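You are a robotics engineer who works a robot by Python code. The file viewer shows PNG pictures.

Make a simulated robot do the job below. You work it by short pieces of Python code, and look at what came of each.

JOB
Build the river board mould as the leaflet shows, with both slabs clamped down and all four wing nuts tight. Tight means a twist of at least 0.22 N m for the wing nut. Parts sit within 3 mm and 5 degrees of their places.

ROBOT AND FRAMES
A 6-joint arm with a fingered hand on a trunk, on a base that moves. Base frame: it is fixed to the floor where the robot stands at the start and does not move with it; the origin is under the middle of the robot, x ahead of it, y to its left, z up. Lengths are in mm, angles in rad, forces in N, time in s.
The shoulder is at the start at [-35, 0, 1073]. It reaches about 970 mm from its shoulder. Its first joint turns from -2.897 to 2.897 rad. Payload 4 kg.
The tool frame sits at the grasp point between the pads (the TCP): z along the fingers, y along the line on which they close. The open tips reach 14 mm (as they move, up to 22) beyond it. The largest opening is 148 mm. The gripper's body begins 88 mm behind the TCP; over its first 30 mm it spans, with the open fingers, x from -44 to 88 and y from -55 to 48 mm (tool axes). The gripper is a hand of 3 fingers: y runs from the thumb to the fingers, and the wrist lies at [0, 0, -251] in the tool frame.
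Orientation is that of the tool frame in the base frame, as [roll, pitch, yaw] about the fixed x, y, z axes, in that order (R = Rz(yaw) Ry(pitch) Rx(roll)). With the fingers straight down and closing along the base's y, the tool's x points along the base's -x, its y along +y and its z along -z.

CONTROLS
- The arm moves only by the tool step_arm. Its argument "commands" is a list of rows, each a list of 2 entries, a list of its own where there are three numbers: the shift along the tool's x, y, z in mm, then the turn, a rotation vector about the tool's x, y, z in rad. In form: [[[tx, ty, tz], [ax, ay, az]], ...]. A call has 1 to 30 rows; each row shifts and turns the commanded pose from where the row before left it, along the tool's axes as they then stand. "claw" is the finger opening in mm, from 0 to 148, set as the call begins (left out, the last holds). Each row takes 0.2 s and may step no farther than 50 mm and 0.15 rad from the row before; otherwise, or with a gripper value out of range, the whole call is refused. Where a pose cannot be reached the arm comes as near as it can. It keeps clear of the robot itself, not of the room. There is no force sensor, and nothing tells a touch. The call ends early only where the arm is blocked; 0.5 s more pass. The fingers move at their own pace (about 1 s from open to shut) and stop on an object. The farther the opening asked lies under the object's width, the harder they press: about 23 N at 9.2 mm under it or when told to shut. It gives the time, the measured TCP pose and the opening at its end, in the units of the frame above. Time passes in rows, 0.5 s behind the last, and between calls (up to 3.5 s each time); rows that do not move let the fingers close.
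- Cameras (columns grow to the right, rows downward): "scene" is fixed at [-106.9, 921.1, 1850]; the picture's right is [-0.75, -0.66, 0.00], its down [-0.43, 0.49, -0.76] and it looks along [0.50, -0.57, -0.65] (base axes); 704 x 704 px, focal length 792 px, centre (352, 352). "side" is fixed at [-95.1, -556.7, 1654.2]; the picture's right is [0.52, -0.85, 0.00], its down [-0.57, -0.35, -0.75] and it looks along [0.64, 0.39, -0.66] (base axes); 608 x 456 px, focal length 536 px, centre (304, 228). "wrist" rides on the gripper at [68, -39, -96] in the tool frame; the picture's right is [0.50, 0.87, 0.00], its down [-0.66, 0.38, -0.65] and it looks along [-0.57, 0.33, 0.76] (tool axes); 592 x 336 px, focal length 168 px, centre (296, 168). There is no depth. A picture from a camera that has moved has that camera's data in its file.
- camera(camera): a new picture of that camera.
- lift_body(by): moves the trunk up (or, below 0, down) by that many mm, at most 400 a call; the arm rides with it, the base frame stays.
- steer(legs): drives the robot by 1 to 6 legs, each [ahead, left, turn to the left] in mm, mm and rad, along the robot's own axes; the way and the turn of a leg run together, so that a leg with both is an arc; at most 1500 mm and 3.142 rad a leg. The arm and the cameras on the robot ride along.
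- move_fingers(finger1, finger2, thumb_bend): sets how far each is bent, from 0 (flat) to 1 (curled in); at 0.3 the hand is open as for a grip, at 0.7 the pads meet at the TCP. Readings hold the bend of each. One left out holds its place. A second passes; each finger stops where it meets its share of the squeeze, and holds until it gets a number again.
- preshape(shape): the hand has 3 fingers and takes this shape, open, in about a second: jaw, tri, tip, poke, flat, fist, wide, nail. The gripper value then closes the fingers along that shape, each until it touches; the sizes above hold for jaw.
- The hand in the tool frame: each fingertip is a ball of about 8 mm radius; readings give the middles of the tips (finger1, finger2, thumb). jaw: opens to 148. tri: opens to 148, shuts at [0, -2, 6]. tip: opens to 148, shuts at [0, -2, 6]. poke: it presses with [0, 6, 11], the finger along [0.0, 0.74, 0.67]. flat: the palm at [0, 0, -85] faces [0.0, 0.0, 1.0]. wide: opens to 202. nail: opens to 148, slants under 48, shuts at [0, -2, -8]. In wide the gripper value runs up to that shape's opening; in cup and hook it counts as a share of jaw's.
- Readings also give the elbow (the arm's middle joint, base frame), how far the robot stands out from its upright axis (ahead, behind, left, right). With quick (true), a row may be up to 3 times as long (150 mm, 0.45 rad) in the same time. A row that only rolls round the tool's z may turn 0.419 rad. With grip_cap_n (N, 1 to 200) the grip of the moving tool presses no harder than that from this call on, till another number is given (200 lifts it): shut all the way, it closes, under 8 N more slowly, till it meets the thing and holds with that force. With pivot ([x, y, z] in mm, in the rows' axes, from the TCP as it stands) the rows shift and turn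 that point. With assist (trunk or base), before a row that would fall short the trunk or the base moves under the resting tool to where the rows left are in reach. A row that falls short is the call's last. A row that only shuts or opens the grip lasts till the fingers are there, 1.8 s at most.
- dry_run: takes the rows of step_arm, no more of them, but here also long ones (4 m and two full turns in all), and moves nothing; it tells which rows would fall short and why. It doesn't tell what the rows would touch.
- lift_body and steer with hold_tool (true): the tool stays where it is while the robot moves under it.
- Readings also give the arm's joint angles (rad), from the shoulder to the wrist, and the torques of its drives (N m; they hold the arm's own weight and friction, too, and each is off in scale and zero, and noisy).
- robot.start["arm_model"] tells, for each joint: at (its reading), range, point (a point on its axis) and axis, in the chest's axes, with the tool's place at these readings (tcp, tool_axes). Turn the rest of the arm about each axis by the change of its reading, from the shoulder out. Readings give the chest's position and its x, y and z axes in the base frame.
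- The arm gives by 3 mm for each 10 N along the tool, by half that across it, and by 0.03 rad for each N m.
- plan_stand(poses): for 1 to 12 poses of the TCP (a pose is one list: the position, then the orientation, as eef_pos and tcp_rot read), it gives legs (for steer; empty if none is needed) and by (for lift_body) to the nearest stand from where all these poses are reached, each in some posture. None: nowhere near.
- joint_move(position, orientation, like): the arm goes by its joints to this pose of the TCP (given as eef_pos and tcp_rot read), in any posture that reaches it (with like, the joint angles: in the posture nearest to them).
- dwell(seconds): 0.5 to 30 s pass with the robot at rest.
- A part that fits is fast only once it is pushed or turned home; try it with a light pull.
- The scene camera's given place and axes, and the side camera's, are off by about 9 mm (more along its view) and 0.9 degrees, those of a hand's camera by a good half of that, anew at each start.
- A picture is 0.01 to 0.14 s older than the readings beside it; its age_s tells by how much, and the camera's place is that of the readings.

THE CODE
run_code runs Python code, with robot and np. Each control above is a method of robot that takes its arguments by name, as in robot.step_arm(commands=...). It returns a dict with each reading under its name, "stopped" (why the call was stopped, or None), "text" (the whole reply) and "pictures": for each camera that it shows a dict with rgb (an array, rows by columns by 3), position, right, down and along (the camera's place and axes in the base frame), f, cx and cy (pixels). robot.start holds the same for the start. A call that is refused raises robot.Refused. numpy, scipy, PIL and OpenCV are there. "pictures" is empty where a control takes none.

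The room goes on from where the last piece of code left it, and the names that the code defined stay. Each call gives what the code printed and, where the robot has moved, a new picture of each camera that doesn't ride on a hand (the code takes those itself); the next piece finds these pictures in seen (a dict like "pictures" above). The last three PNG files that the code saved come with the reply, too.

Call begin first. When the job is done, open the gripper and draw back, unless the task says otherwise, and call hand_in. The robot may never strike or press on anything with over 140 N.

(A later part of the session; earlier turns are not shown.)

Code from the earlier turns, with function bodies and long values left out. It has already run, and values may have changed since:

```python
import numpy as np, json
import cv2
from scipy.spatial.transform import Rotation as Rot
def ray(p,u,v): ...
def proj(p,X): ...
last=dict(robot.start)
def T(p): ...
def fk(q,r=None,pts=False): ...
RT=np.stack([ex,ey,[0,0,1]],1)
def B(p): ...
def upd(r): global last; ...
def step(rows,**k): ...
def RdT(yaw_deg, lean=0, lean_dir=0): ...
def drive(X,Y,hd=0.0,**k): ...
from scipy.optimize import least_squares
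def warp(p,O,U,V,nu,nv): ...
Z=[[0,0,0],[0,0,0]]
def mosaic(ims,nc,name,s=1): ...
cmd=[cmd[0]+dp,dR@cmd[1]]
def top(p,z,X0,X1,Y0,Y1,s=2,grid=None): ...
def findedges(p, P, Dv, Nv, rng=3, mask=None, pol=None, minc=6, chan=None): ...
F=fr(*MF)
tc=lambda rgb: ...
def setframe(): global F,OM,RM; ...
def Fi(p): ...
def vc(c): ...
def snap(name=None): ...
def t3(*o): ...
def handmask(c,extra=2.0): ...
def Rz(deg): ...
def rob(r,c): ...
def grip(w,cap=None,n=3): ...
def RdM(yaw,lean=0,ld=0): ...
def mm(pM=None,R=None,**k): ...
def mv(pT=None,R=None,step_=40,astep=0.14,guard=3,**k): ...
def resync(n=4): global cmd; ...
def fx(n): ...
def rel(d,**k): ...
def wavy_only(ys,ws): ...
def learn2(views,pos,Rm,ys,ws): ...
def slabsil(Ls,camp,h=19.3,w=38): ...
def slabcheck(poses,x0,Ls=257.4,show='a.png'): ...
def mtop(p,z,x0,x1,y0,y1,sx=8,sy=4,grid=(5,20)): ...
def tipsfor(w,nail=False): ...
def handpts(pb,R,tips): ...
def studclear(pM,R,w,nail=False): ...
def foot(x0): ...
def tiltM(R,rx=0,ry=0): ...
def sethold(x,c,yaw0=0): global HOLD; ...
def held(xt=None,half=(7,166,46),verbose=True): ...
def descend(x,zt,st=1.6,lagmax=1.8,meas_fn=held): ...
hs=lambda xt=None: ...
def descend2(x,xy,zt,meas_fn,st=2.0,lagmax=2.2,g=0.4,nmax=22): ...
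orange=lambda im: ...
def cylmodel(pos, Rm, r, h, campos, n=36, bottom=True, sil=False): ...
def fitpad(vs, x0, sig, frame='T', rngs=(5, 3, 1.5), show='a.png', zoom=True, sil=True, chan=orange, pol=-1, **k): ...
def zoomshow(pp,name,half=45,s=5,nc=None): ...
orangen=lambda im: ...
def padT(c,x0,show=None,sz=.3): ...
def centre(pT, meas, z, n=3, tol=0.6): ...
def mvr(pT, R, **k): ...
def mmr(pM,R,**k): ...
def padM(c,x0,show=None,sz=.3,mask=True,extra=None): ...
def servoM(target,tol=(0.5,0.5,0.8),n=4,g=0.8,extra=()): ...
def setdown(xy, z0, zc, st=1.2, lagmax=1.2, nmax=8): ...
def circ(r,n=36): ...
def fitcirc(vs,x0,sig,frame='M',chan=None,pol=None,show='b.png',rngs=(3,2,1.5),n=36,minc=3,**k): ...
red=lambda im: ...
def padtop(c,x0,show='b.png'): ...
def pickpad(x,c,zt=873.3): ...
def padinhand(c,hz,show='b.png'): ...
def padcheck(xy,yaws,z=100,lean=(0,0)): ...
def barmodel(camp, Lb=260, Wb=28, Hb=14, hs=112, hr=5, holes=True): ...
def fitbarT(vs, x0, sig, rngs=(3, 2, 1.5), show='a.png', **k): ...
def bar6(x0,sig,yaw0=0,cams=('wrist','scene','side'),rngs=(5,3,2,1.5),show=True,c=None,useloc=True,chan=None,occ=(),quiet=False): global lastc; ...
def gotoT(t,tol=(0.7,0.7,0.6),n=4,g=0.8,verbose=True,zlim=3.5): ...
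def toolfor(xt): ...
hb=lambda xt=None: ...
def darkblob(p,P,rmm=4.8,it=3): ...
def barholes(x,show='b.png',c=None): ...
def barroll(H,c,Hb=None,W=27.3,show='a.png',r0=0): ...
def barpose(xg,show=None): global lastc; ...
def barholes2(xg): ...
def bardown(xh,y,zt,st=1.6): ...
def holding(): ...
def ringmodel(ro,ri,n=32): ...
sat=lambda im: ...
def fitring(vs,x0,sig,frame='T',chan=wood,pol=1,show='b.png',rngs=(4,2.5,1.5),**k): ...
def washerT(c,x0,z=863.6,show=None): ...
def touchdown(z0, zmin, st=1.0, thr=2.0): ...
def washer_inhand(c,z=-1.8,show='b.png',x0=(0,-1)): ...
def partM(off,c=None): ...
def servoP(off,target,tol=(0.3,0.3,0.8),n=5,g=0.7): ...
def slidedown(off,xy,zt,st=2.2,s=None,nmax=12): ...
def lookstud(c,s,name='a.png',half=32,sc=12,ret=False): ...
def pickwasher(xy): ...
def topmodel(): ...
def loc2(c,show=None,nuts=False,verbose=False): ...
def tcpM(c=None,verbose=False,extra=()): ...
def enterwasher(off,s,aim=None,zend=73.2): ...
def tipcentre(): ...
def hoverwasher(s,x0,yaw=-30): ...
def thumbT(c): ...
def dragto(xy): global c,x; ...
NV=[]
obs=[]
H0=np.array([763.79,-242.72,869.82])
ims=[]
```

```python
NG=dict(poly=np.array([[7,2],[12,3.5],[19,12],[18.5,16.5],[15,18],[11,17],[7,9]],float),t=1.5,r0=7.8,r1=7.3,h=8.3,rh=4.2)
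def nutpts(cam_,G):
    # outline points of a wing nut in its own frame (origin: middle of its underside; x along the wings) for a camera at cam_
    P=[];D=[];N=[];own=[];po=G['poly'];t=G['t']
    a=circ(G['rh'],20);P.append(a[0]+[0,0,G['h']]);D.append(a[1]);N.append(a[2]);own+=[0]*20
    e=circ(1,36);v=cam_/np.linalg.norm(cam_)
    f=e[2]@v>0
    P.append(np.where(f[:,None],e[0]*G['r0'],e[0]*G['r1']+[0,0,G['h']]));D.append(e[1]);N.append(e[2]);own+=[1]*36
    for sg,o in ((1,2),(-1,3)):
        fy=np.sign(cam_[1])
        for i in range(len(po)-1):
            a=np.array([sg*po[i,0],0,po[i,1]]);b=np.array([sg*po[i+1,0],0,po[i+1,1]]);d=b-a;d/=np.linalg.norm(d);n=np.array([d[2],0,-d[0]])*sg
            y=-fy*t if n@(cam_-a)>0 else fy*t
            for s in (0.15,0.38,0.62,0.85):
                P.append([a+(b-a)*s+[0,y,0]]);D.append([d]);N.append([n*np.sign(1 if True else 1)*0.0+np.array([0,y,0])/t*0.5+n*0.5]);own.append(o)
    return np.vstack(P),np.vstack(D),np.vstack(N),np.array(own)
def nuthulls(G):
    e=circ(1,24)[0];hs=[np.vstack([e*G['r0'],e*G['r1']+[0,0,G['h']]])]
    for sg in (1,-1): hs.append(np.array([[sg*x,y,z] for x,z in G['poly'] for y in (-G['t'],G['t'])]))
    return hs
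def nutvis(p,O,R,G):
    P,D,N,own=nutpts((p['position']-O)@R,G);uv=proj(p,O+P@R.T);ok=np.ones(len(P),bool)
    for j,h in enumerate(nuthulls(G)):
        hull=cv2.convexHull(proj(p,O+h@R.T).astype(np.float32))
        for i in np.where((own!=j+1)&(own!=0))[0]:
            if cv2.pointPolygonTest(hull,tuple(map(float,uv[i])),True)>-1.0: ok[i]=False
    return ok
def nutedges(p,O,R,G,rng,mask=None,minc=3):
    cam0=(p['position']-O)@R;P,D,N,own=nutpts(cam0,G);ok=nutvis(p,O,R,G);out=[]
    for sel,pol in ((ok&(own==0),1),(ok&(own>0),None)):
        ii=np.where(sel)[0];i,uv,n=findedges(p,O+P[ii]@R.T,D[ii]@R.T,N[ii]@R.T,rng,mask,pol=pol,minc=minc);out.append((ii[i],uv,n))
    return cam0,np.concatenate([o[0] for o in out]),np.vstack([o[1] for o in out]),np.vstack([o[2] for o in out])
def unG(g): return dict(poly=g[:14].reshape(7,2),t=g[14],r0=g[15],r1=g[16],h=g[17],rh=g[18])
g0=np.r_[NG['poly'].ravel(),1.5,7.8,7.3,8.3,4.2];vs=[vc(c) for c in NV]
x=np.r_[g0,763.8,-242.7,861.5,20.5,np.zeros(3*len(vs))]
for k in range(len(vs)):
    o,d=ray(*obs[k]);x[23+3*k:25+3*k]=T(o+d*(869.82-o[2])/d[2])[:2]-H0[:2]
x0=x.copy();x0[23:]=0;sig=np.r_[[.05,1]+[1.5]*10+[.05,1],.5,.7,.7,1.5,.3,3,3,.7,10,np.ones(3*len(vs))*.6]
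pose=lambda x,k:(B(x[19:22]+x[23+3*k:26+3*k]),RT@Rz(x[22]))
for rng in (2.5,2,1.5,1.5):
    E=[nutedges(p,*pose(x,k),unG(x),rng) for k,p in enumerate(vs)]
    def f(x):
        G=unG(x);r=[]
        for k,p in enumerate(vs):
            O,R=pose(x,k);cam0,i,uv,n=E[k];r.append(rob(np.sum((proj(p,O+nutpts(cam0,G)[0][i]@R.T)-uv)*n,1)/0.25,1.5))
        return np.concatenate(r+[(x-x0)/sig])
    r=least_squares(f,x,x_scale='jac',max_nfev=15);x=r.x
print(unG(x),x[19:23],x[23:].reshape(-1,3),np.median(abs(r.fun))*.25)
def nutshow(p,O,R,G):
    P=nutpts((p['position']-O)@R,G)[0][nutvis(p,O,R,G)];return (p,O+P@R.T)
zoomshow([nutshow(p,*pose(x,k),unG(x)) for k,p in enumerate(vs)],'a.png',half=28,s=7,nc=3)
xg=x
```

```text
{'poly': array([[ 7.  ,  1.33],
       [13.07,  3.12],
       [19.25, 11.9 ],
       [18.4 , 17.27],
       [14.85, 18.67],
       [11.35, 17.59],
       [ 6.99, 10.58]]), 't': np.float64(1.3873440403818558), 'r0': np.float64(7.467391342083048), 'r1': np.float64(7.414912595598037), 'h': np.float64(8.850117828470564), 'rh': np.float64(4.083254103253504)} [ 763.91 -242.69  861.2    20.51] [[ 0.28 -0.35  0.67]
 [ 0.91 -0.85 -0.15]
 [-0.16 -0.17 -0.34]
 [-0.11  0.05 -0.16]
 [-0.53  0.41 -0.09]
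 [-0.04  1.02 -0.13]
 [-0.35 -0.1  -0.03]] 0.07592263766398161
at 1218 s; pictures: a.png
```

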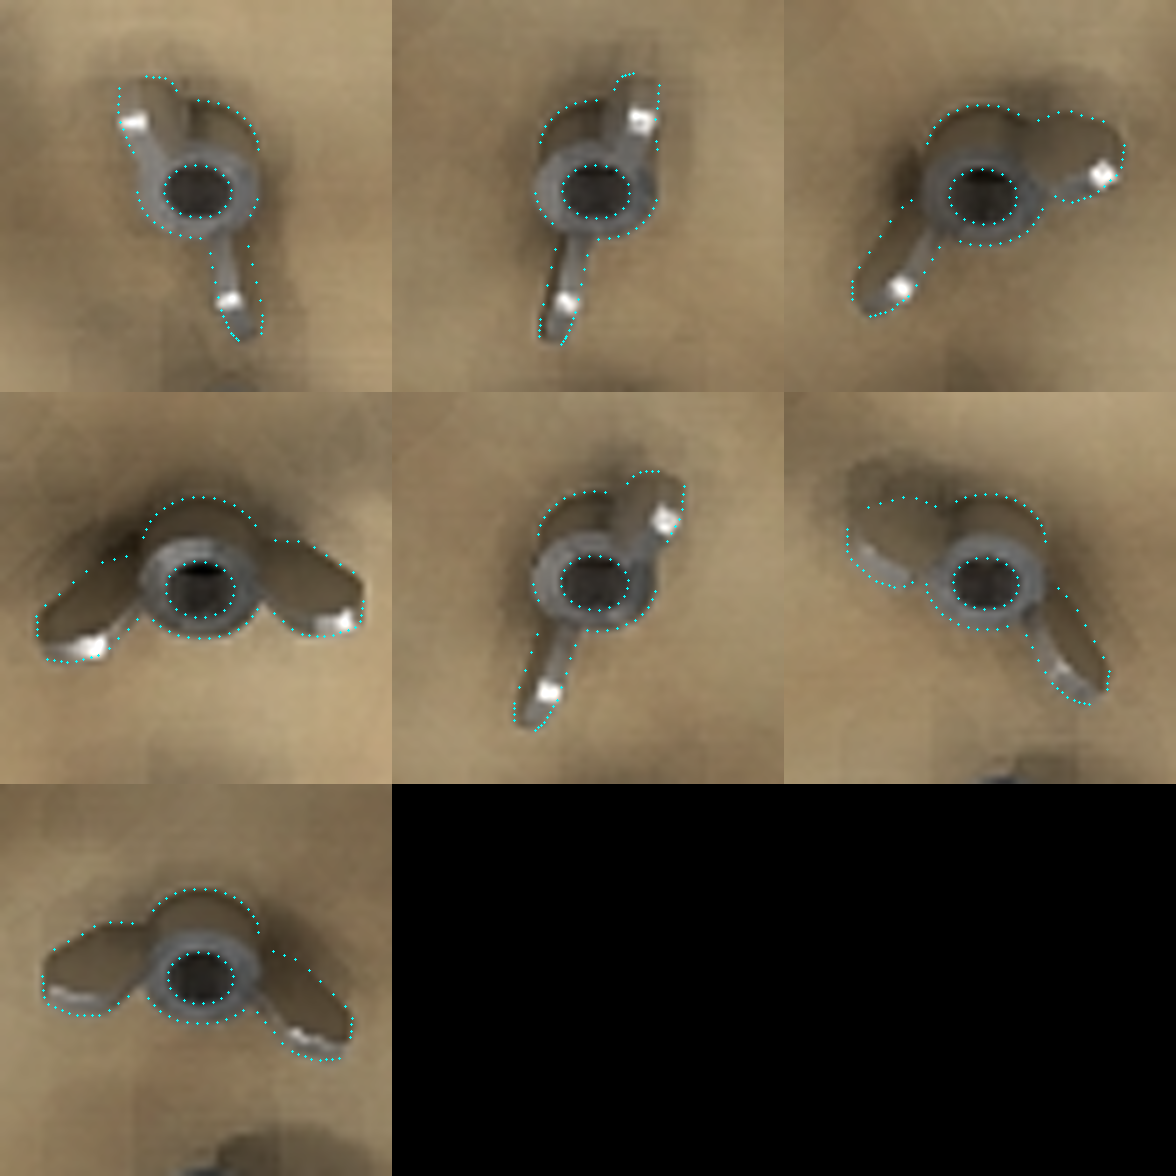

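```python
NG=unG(xg);NG['h']=9.0
def nutfit(p,mask,x0,sig,frame='T',rngs=(3,2,1.5),show=None,quiet=True):
    # x: position of underside, angle of wings (deg), two tilts (deg, about own x and y)
    def pose(x):
        Rl=Rz(x[3])@Rot.from_rotvec(np.radians([x[4],x[5],0])).as_matrix()
        if frame=='T': return B(x[:3]),RT@Rl
        if frame=='M': return F(x[:3]),RM@Rl
        return np.array(x[:3]),np.diag([1.,-1,-1])@Rl
    x=np.array(x0,float);x0=x.copy();sig=np.array(sig,float)
    for rng in rngs:
        cam0,i,uv,n=nutedges(p,*pose(x),NG,rng,mask);P=nutpts(cam0,NG)[0][i]
        def f(x):
            O,R=pose(x);return np.r_[rob(np.sum((proj(p,O+P@R.T)-uv)*n,1)/0.25,1.5 if rng<2.5 else 4),(x-x0)/sig]
        r=least_squares(f,x,x_scale='jac',max_nfev=25);x=r.x
    nutfit.q=(len(i),round(float(np.median(abs(r.fun[:-6]))*.25),2),int((abs(r.fun[:-6])<1.5).sum()));nutfit.view=nutshow(p,*pose(x),NG)
    if not quiet: print('nut',x,'sd',np.sqrt(np.diag(np.linalg.inv(r.jac.T@r.jac))),nutfit.q)
    if show: zoomshow([nutfit.view],show,half=30,s=10)
    return x
NA=[20.5]
def nutT(c,x0,z=861.4,show=None):
    x=nutfit(vc(c),handmask(c,1),[x0[0],x0[1],z,NA[0],0,0],[3,3,.05,8,.3,.3],show=show);NA[0]=x[3];return x
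mvr([763.9,-242.7,900],RdT(20.5),quiet=True)
upd(robot.preshape(shape='nail'));grip(40,200)
mv([763.9,-242.7,876],quiet=True,step_=8)
c,x,e=centre([763.9,-242.7],nutT,870,tol=0.7);print(x,nutfit.q)
x=nutT(c,x,show='a.png');c=snap('b.png')
```

```text
grip 37.3 [[23.4, 14.4, -8.8], [-24.5, 14.3, -8.0], [-0.3, -28.1, -8.2]] 
  offset [ 0.69  0.65 -6.55]
[ 764.25 -242.33  861.41   20.5    -0.22   -0.33] (75, 0.11, 72)
at 1226 s; pictures: scene, side, a.png, b.png
```

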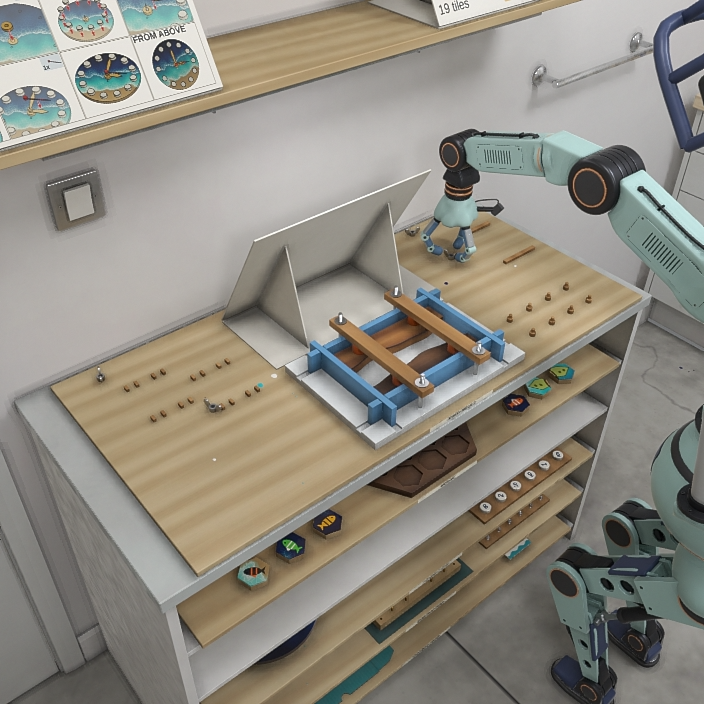

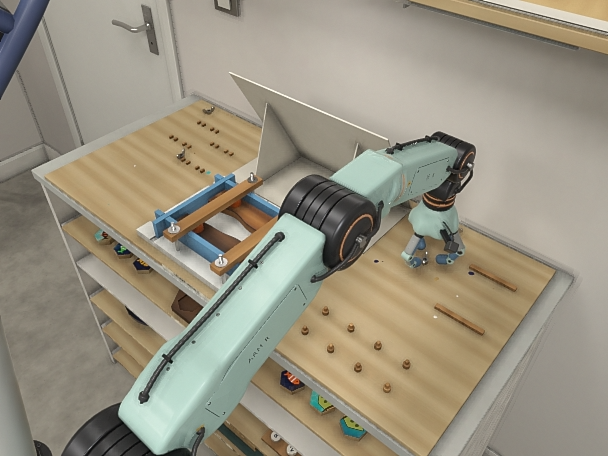

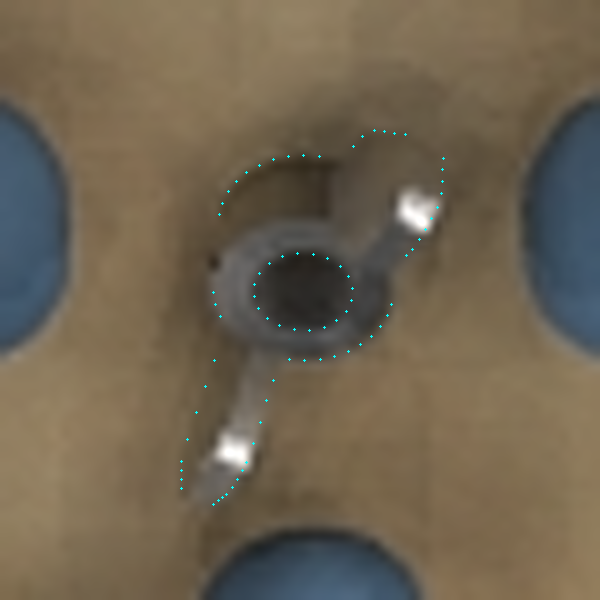

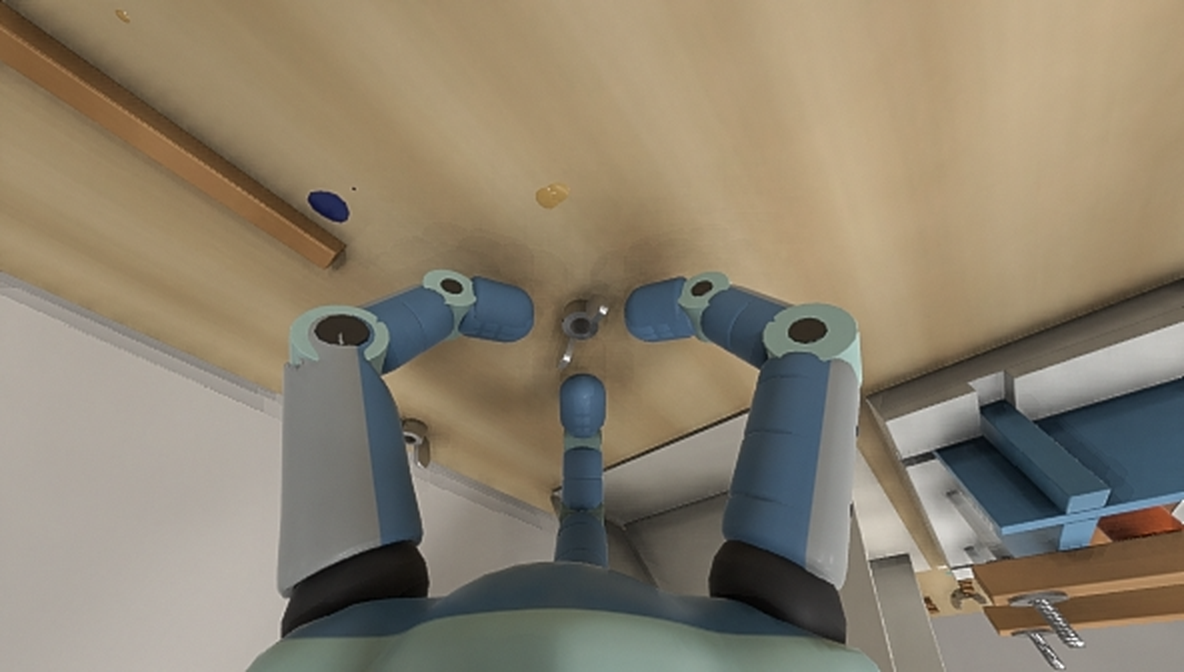

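```python
def nut_inhand(c,x0=(0,-1.5,0,0,0,0),sig=(3,3,1.5,8,5,5),show='b.png',**k):
    return nutfit(tc(c['rgb']),handmask(c,0.5),x0,sig,frame='tool',show=show,**k)
mv(T(cmd[0])+[e[0]*.7-0.5,e[1]*.7+1.4,e[2]-4],quiet=True,step_=3)
c=touchdown(865,856,thr=1.8);x=nutT(c,x);print('off centre',x[:2]-T(c['m'][0])[:2],x)
xi=nut_inhand(c,show=None,quiet=False)
r=step([Z],claw=0,grip_cap_n=5);r=step([Z]*3);c0=snap();print(last['width'],last['fingertips'])
xi0=nut_inhand(c0,xi,show='a.png',quiet=False)
```

```text
cmd 864.5 at [ 764.17 -240.98  864.82] dtq 0.2 [-8.8, -8.0, -8.2]
  cmd 863.5 at [ 764.94 -240.56  863.38] dtq 0.2 [-8.8, -8.0, -8.2]
  cmd 862.5 at [ 763.98 -240.53  861.78] dtq 0.0 [-8.8, -8.0, -8.2]
  cmd 861.5 at [ 764.   -240.48  861.4 ] dtq 1.5 [-8.8, -8.0, -8.2]
  cmd 860.5 at [ 764.19 -240.85  861.34] dtq 1.2 [-8.8, -8.0, -8.2]
  cmd 859.5 at [ 764.14 -240.83  861.12] dtq 3.3 [-9.6, -8.0, -8.2]
off centre [-0.16 -1.68] [ 763.98 -242.51  861.39   20.4     0.21   -0.08]
nut [-0.26 -1.12  0.79 -0.69  0.01  0.78] sd [0.39 0.16 0.41 0.24 0.4  0.53] (71, 0.07, 68)
13.2 [[10.8, 6.6, -9.2], [-11.4, 6.2, -8.8], [0.0, -15.1, -9.2]]
nut [-0.53 -0.87  1.13  1.86 -0.87 -1.23] sd [0.85 0.45 1.08 1.61 3.11 1.15] (15, 0.12, 13)
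at 1233 s; pictures: scene, side, a.png
```

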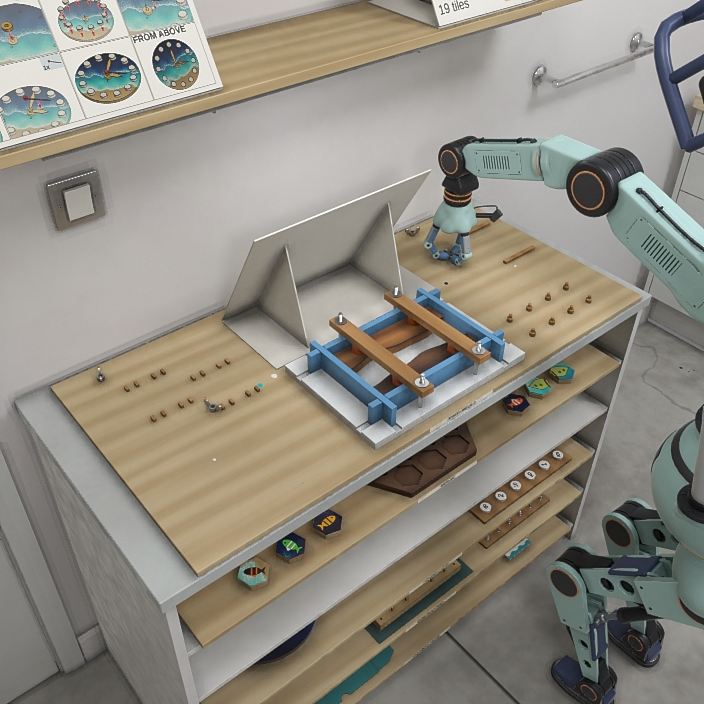

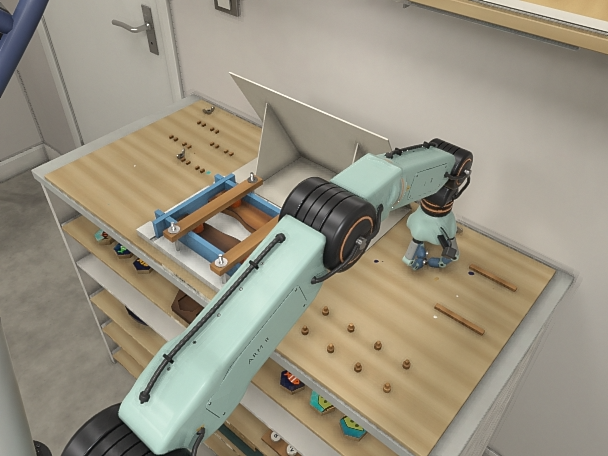

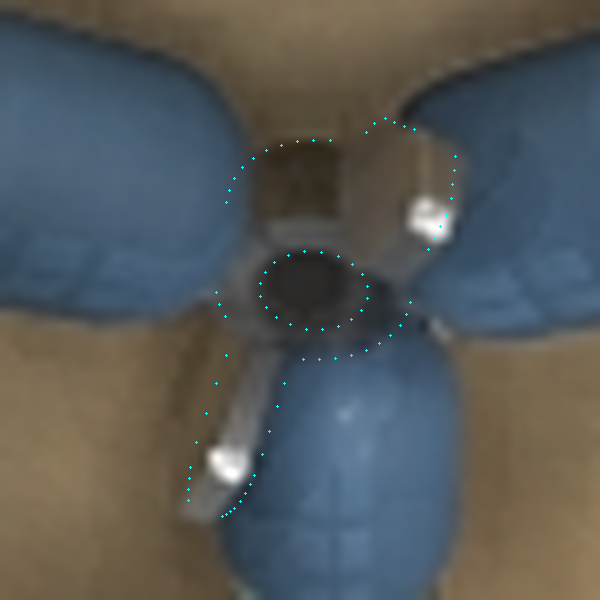

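```python
def nutedges(p,O,R,G,rng,mask=None,minc=3):
    cam0=(p['position']-O)@R;P,D,N,own=nutpts(cam0,G);ok=nutvis(p,O,R,G);out=[]
    hi=(own>1)&(P[:,2]>10.5)
    for sel,pol,mk_ in ((ok&(own==0),1,None),(ok&hi,None,None),(ok&(own>0)&~hi,None,mask)):
        ii=np.where(sel)[0]
        if len(ii)==0: continue
        i,uv,n=findedges(p,O+P[ii]@R.T,D[ii]@R.T,N[ii]@R.T,rng,mk_,pol=pol,minc=minc if pol is None else 2);out.append((ii[i],uv,n))
    return cam0,np.concatenate([o[0] for o in out]).astype(int),np.vstack([o[1] for o in out]),np.vstack([o[2] for o in out])
xi0=nut_inhand(c0,xi,sig=(2,2,.3,8,1,1),show=None,quiet=False);v0=nutfit.view
mv(T(cmd[0])+[0,0,24],step_=8,quiet=True);c=snap();print(last['width'],last['fingertips'])
xi1=nut_inhand(c,xi0,sig=(2,2,1,8,4,4),show=None,quiet=False);v1=nutfit.view
zoomshow([v0,v1],'a.png',half=30,s=10)
```

```text
nut [-0.8  -1.66  0.72 -1.41  0.38  0.65] sd [0.25 0.13 0.27 0.22 0.45 0.45] (52, 0.09, 49)
12.0 [[11.5, 5.1, -9.9], [-9.9, 6.2, -8.5], [0.0, -14.4, -8.1]]
nut [-0.25 -1.21  0.3  -1.33 -2.61  1.12] sd [0.53 0.23 0.57 0.26 0.59 0.66] (47, 0.09, 44)
at 1234 s; pictures: scene, side, a.png
```

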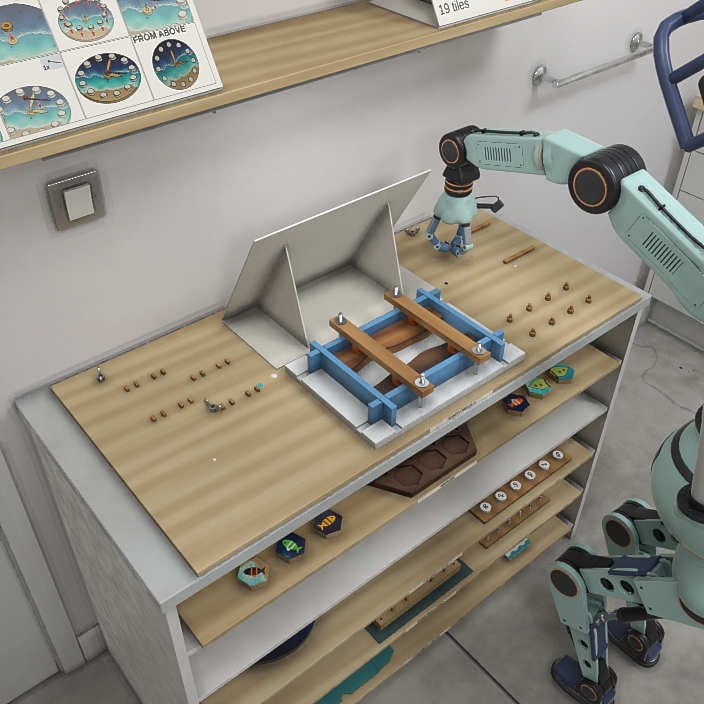

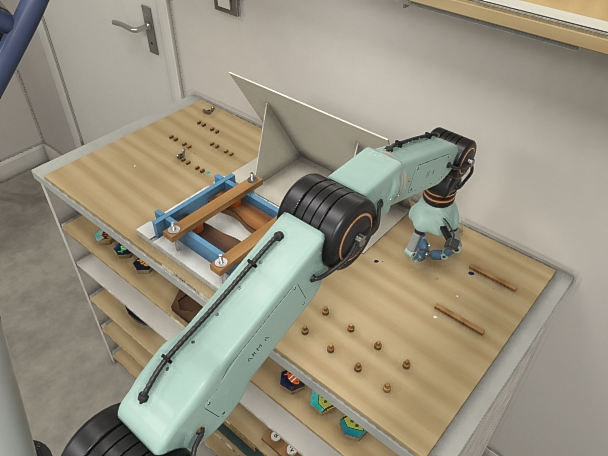

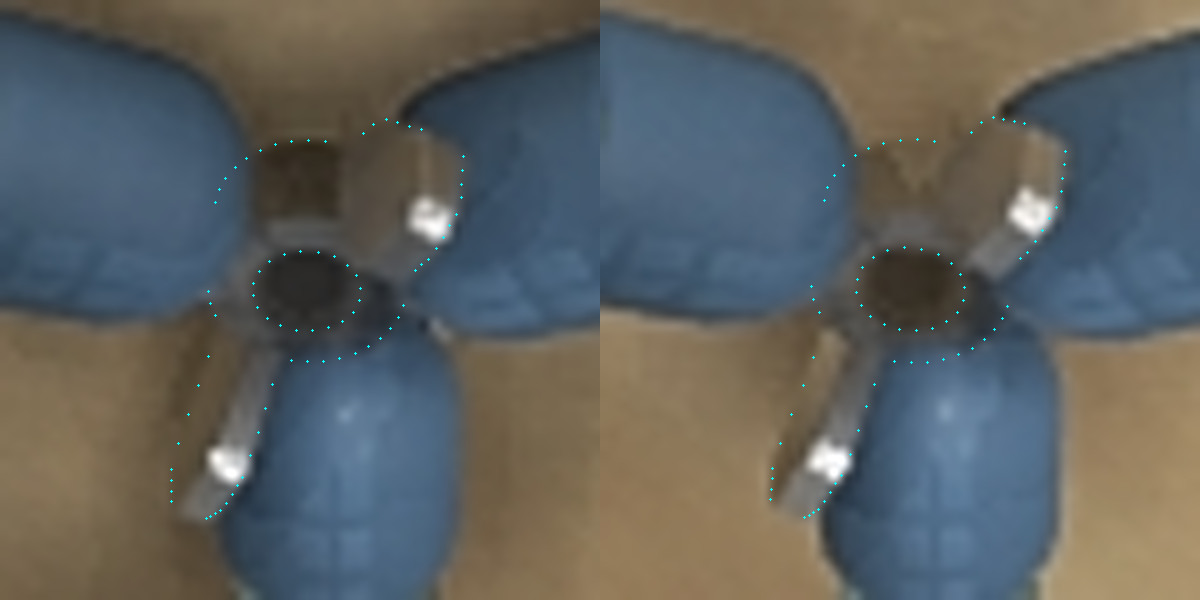

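```python
mv([700,-245,940],step_=20); mv([520,-245,1020],RdT(20.5),step_=30)
drive(110,90); resync()
c=snap();print(last['width'],last['fingertips']);xi1=nut_inhand(c,xi1,sig=(2,2,.7,8,4,4),show=None,quiet=False)
mm([-112,-70,115],RdM(30),step_=25);mm([-112,-70,90],step_=10)
p,c=tcpM();print(p);xi1=nut_inhand(c,xi1,sig=(2,2,.7,8,4,4),show='b.png',quiet=False);print(last['width'],last['fingertips'])
lookstud(c,(-112,-70),half=45,sc=8)
```

```text
mv [ 700. -245.  940.] err [ 0.38 -0.75 -2.2 ] [ 0.85 -3.95  3.58] w 12.7 q [0.02, 0.59, 0.0, 1.2, 0.0, 1.16, -1.93] 
mv [ 520. -245. 1020.] err [-1.76  0.56 -2.9 ] [ 2.84 -6.41  3.58] w 12.6 q [0.01, 0.04, 0.0, 1.86, 0.0, 1.05, -1.93] 
base [110.424, 89.111, 0.02] None
t 1240.8 T [ 513.7   92.2 1017.5] z-axis [0.001, 0.003, -1.0] yaw 20.6 w 12.7 q [0.014, 0.047, 0.0, 1.854, 0.005, 1.058, -1.93] stopped None
resync [-0.5  -1.53  0.34 -0.71 -1.56 -0.38] [0.69 0.41 0.58 1.75 2.42 2.22]
12.7 [[12.4, 6.0, -8.1], [-10.7, 6.3, -8.2], [0.2, -15.7, -9.6]]
nut [-0.28 -1.74  0.46 -0.43 -0.55 -0.12] sd [0.45 0.18 0.47 0.28 0.5  0.75] (54, 0.09, 49)
mv [438.5  14.7 992.5] err [0.21 1.92 1.31] [-2.05  4.6  -0.44] w 12.7 q [0.24, -0.08, 0.0, 2.1, 0.05, 0.95, -2.35] 
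mv [438.5  14.7 967.5] err [ 0.87 -0.1   0.91] [-2.05  4.6  -0.44] w 12.4 q [0.24, -0.04, 0.0, 2.14, 0.05, 0.87, -2.36] 
[-111.41  -70.71   90.1 ]
nut [ 0.28 -2.28 -0.03 -0.89  0.64 -0.78] sd [0.44 0.18 0.47 0.25 0.5  0.6 ] (55, 0.12, 51)
12.4 [[12.4, 6.0, -8.1], [-10.3, 5.6, -7.5], [0.2, -15.7, -9.6]]
at 1247 s; pictures: scene, side, b.png, a.png
```

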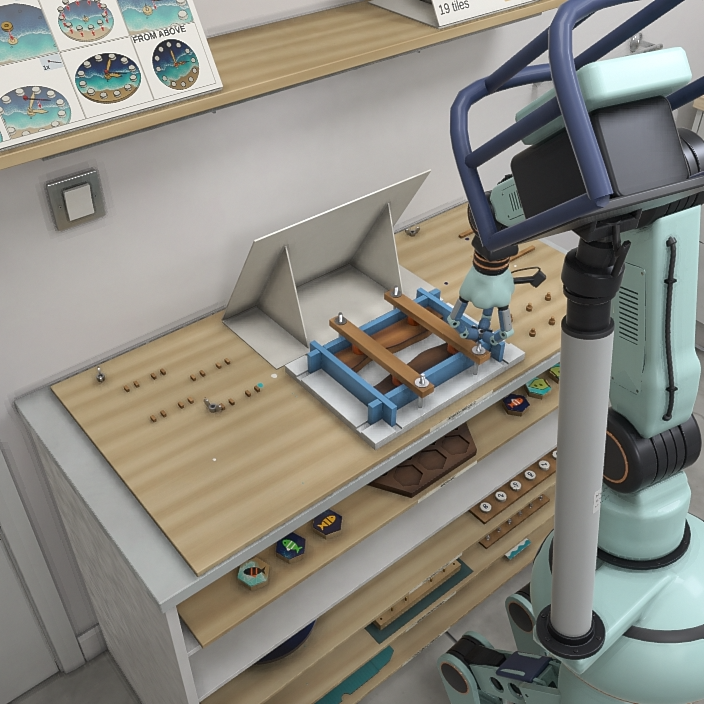

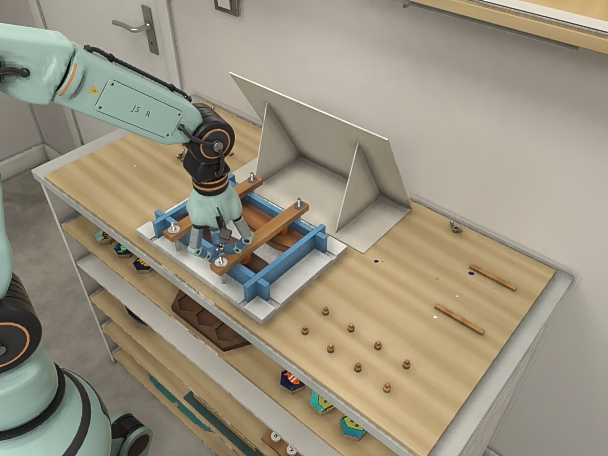

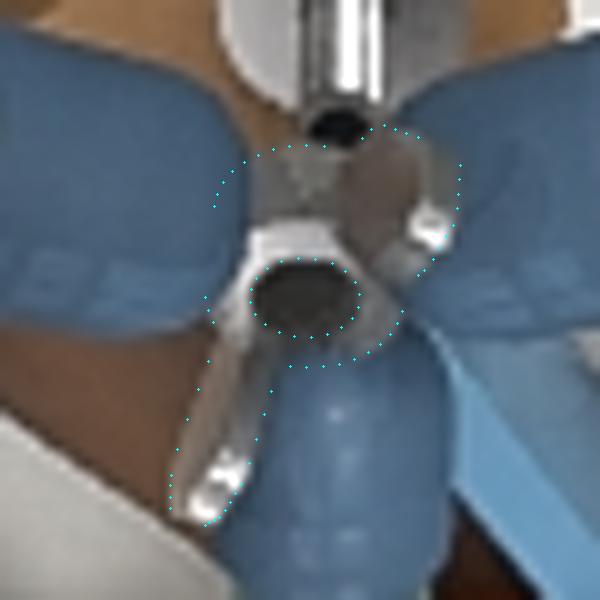

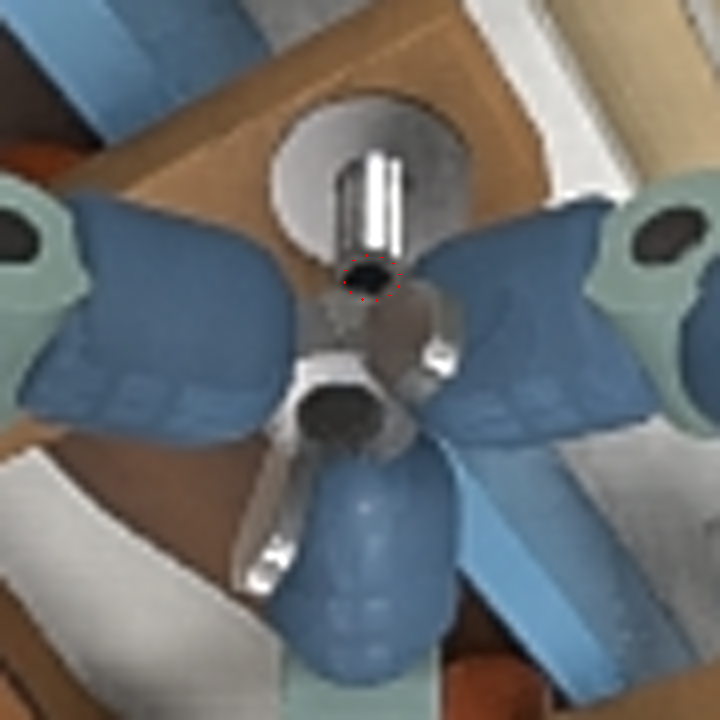

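```python
def nutM(c=None,show=None,sz=.4):
    global xi1
    p,c=tcpM(c);xi1=nut_inhand(c,np.r_[xi1[:2],NZ[0],xi1[3:]],sig=(2,2,sz,8,2,2),show=show,rngs=(2,1.5))
    return Fi(c['v'][0]+c['v'][1]@xi1[:3]),c
NZ=[0.3]
def tqs(n=4):
    a=[last['joint torques']]
    for i in range(n-1): a.append(upd(robot.dwell(seconds=0.5))['joint torques'])
    tqs.sd=np.std(a,0);return np.mean(a,0)
def servoN(target,tol=(0.3,0.3,0.8),n=5,g=0.7):
    for i in range(n+1):
        p,c=nutM();e=np.array(target)-p;print('  nut',p,'inhand',xi1)
        if np.all(np.abs(e)<tol) or i==n: break
        rel(e*np.where(np.abs(e)>1.5,1,g)*(np.abs(e)>np.array(tol)*.6),step_=5)
    return p,c
p,c=servoN([-112,-70,79]);lookstud(c,(-112,-70),half=45,sc=8)
print(tqs(10),tqs.sd)
```

```text
  nut [-110.46  -72.78   90.03] inhand [ 0.2  -2.27  0.07 -0.86  0.78 -0.82]
  nut [-111.79  -68.67   78.69] inhand [-0.36 -1.96  0.47 -1.28  0.26  0.1 ]
  nut [-111.92  -70.1    78.87] inhand [-0.21 -2.04  0.36 -1.22  0.4  -0.11]
[  0.73 -12.43   0.21  -8.95  -0.02  -0.06  -0.03] [0.24 0.29 0.22 0.14 0.04 0.02 0.04]
at 1253 s; pictures: scene, side, a.png
```

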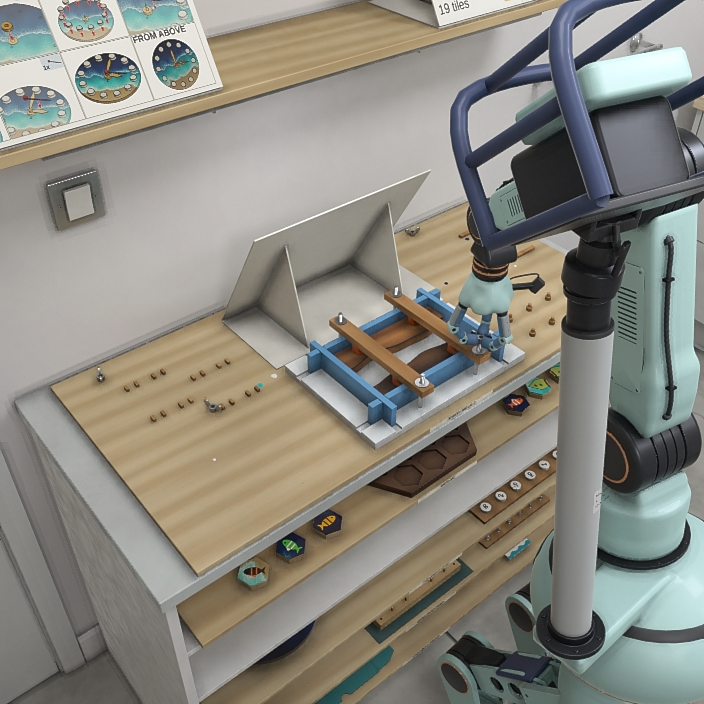

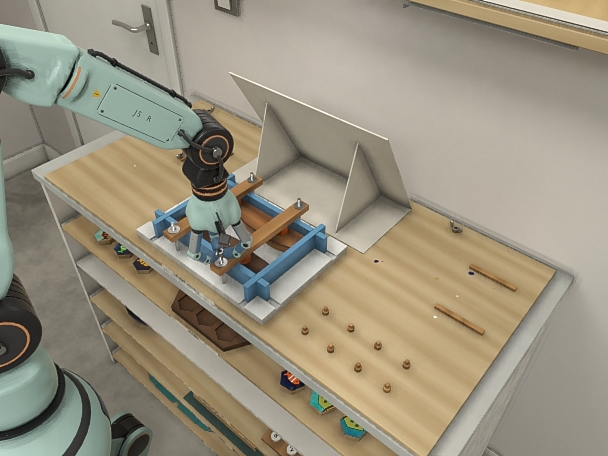

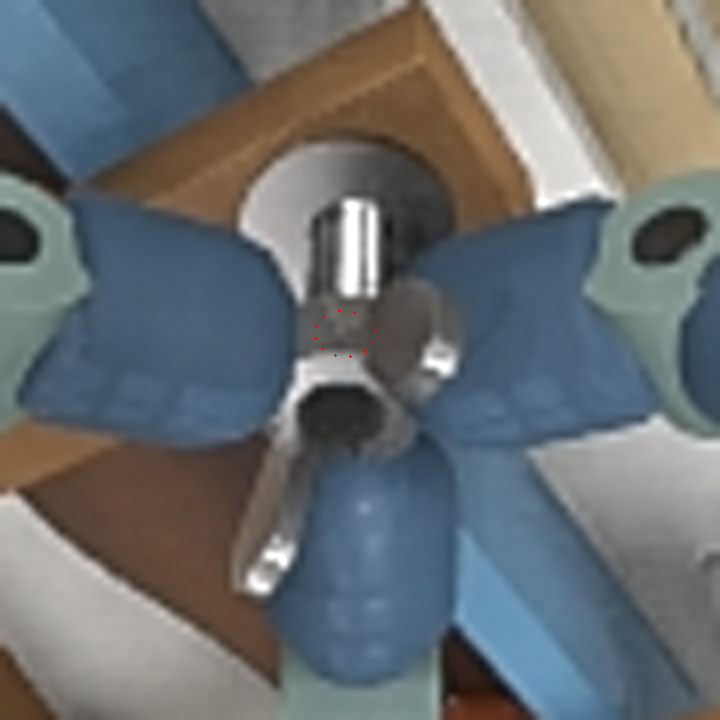

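```python
def jac(q=None):
    q=np.array(last['joint angles'] if q is None else q,float);p,R=fk(q);J=np.zeros((7,6))
    for i in range(7):
        if i==2: continue
        d=q.copy();d[i]+=1e-4;p2,R2=fk(d);J[i,:3]=((p2-p)/1e-4/1000)@RM;J[i,3:]=(Rot.from_matrix(R2@R.T).as_rotvec()/1e-4)@RM
    return J
SG=np.array([.3,.3,1e3,.17,.045,.04,.04])
def wrench(t,t0):
    # force (N) and twist about z (N m) that the world puts on the hand, mould axes
    J=jac()[:,[0,1,2,5]];return np.linalg.lstsq(J/SG[:,None],-(np.array(t)-t0)/SG,rcond=None)[0]
def lowernut(s,zend,t0,fmax=3.0,st=1.0,n=10):
    p,c=nutM();ims=[]
    for i in range(n):
        e=np.clip((np.array(s)-p[:2])*.5,-.5,.5);rel([e[0],e[1],-st],step_=2);w=wrench(tqs(3),t0);p,c=nutM()
        print('  nut',p,'cmdz',round(Fi(cmd[0])[2],1),'F',w,'inhand',xi1,last['width']);ims.append(lookstud(c,s,ret=True,half=36,sc=5))
        if p[2]<zend or w[2]>fmax: break
    mosaic(ims,3,'a.png');return p,c,w
t0=tqs(8)
p,c,w=lowernut((-112,-70),71,t0)
```

```text
nut [-111.73  -69.93   78.86] cmdz 78.0 F [-0.08  0.04 -0.15  0.02] inhand [-0.42 -1.91  0.35 -1.21 -0.26  0.71] 12.5
  nut [-112.27  -69.41   77.29] cmdz 77.0 F [ 0.11 -0.07 -0.4   0.  ] inhand [-0.48 -1.81  0.41 -1.28 -0.54  0.84] 12.5
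  nut [-112.06  -69.3    76.42] cmdz 76.0 F [-0.11 -0.14  0.32  0.02] inhand [-0.73 -1.76  0.21 -1.18 -1.18  2.18] 13.1
  nut [-111.26  -70.18   75.24] cmdz 75.0 F [0.05 0.32 0.22 0.02] inhand [-0.59 -1.91  0.31 -1.72 -0.5   1.11] 12.8
  nut [-111.27  -70.16   74.17] cmdz 74.0 F [0.12 0.26 1.14 0.  ] inhand [-0.54 -1.92  0.31 -1.64 -0.46  0.95] 12.8
  nut [-111.7   -69.55   72.03] cmdz 73.0 F [ 0.26  0.04 -0.03  0.01] inhand [-0.56 -1.89  0.32 -1.89 -0.65  0.93] 12.8
  nut [-111.7   -69.52   72.05] cmdz 72.0 F [ 0.42  0.12 -0.04  0.  ] inhand [-0.57 -1.88  0.33 -1.87 -0.67  0.94] 12.8
  nut [-111.68  -69.71   71.41] cmdz 71.0 F [1.91 1.86 0.72 0.02] inhand [-1.   -1.82  0.2  -1.89 -0.93  2.16] 12.7
  nut [-111.43  -69.6    70.13] cmdz 70.0 F [4.5  1.78 2.73 0.04] inhand [-1.78 -1.97  0.12 -0.02  0.33  3.01] 12.7
at 1270 s; pictures: scene, side, a.png
```

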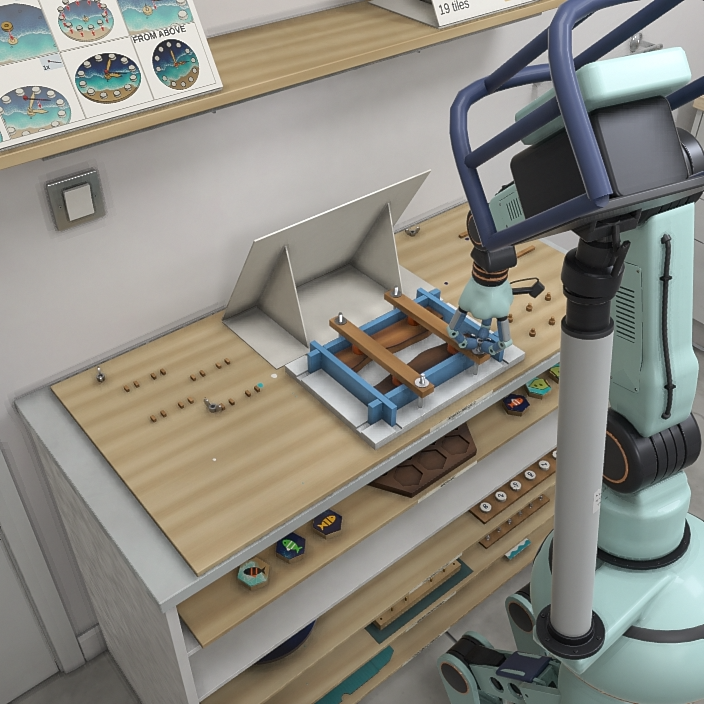

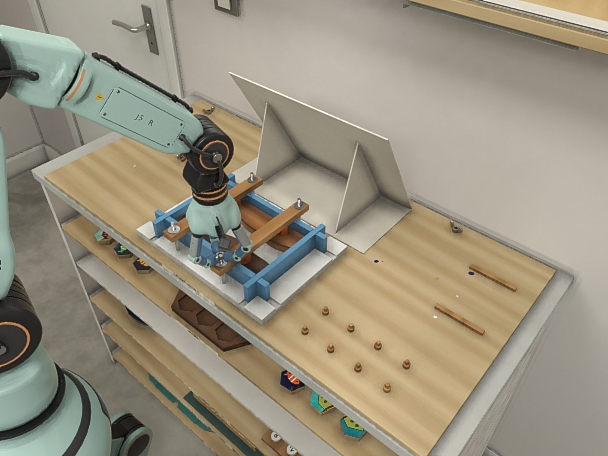

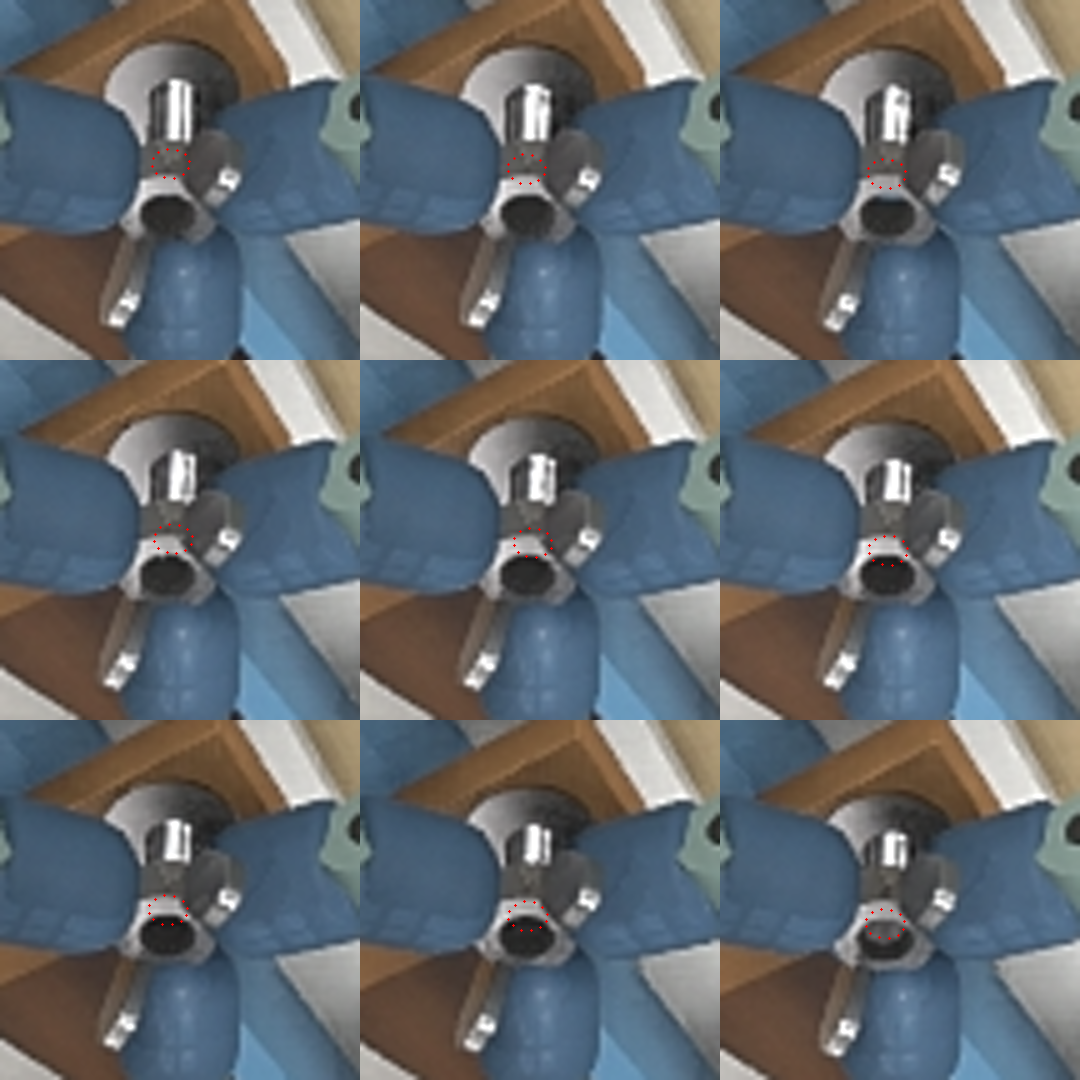

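```python
def lowerF(s,zend,t0,fmax=3.0,st=1.0,n=8,kf=0.17):
    ims=[];w=wrench(tqs(3),t0)
    for i in range(n):
        e=np.clip(w[:2]*kf,-.8,.8);rel([e[0],e[1],-st if np.hypot(*w[:2])<2.5 else 0],step_=2);w=wrench(tqs(3),t0);p,c=nutM()
        print('  nut',p,'cmd',Fi(cmd[0]),'F',w,'inhand',xi1,last['width']);ims.append(lookstud(c,s,ret=True,half=36,sc=5))
        if p[2]<zend or w[2]>fmax: break
    mosaic(ims,3,'a.png');return p,c,w
p,c,w=lowerF((-112,-70),64,t0,fmax=3.5,n=6)
```

```text
nut [-111.55  -69.73   70.29] cmd [-114.21  -69.03   69.97] F [2.01 0.94 0.98 0.03] inhand [-1.3  -1.99  0.11  0.47  0.27  3.55] 12.6
  nut [-111.54  -70.03   69.23] cmd [-113.87  -68.87   68.97] F [1.05 0.79 0.89 0.01] inhand [-0.77 -2.22  0.2  -0.91  0.96  3.4 ] 12.4
  nut [-111.1   -69.24   68.2 ] cmd [-113.69  -68.74   67.97] F [-0.01 -0.    0.08  0.  ] inhand [-0.62 -2.18  0.24 -1.56  0.31  2.19] 12.6
  nut [-111.55  -69.68   67.7 ] cmd [-113.69  -68.74   66.97] F [ 0.27  0.08 -0.5  -0.  ] inhand [-0.61 -2.16  0.09 -1.55 -0.01  1.37] 12.6
  nut [-111.59  -69.4    66.79] cmd [-113.65  -68.72   65.97] F [ 0.03 -0.1   0.4   0.01] inhand [-0.67 -1.9  -0.08 -0.46 -0.79  2.55] 13.3
  nut [-111.7   -69.59   65.59] cmd [-113.64  -68.74   64.97] F [ 0.02 -0.01  0.07  0.  ] inhand [-0.52 -2.    0.11 -0.16 -0.04  2.  ] 13.3
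at 1280 s; pictures: scene, side, a.png
```

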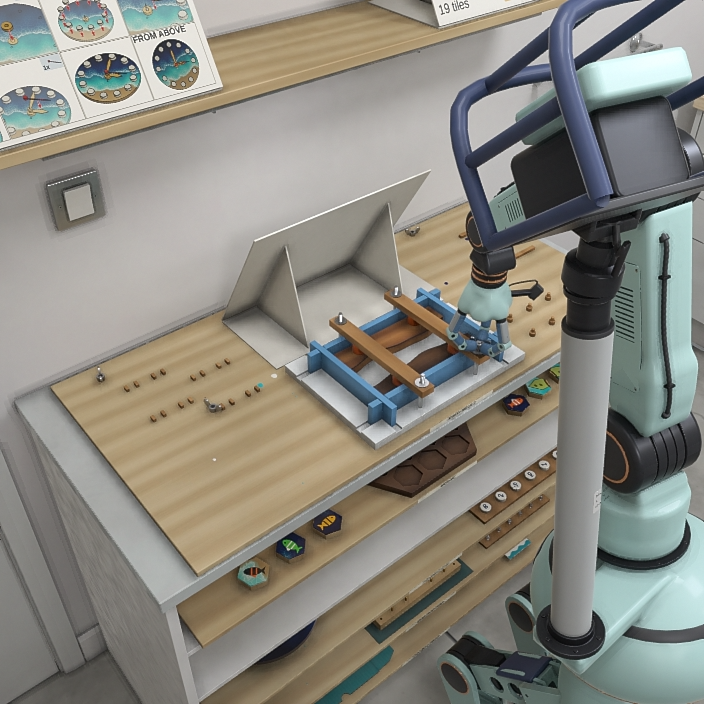

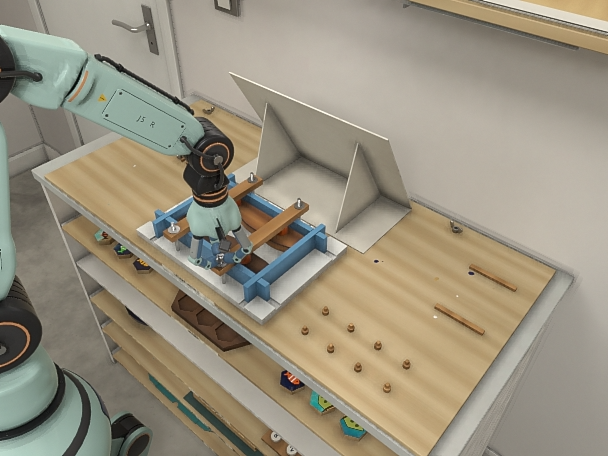

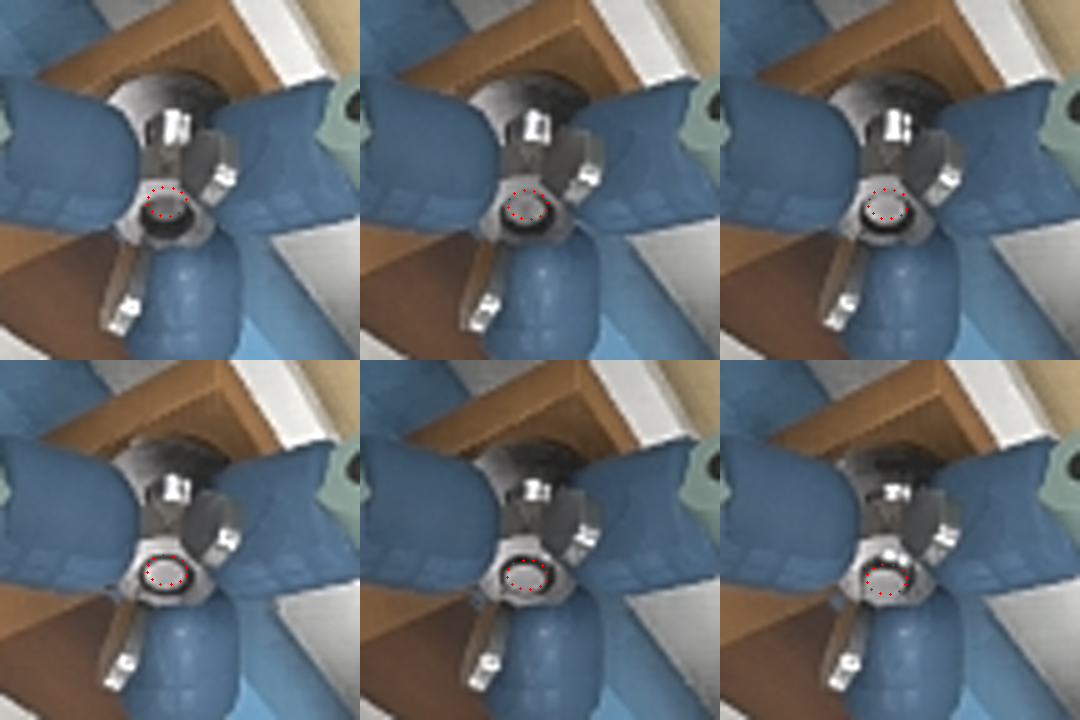

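```python
p,c,w=lowerF((-112,-70),56.5,t0,fmax=3.0,n=9)
```

```text
nut [-112.12  -69.34   64.32] cmd [-113.6   -68.72   63.97] F [ 0.73 -0.17  0.   -0.  ] inhand [-0.16 -1.42  0.32 -0.32 -0.82  1.84] 12.7
  nut [-111.8   -70.16   63.52] cmd [-113.48  -68.75   62.97] F [ 0.81 -0.45  0.69 -0.  ] inhand [ 0.07 -2.12  0.01  0.12  1.04  1.5 ] 12.7
  nut [-111.38  -70.1    62.36] cmd [-113.34  -68.82   61.97] F [ 1.15 -0.47  0.43  0.01] inhand [-0.09 -2.18  0.16 -0.33  1.07  0.74] 12.4
  nut [-111.22  -69.83   61.92] cmd [-113.15  -68.9    60.97] F [2.65 2.91 2.08 0.04] inhand [-0.74 -1.9   0.2  -0.49  1.09  0.83] 12.2
  nut [-111.31  -69.74   61.81] cmd [-112.7   -68.41   60.97] F [1.46 1.32 3.97 0.03] inhand [-0.59 -1.88  0.16 -0.47  0.99  0.75] 12.2
at 1289 s; pictures: scene, side, a.png
```

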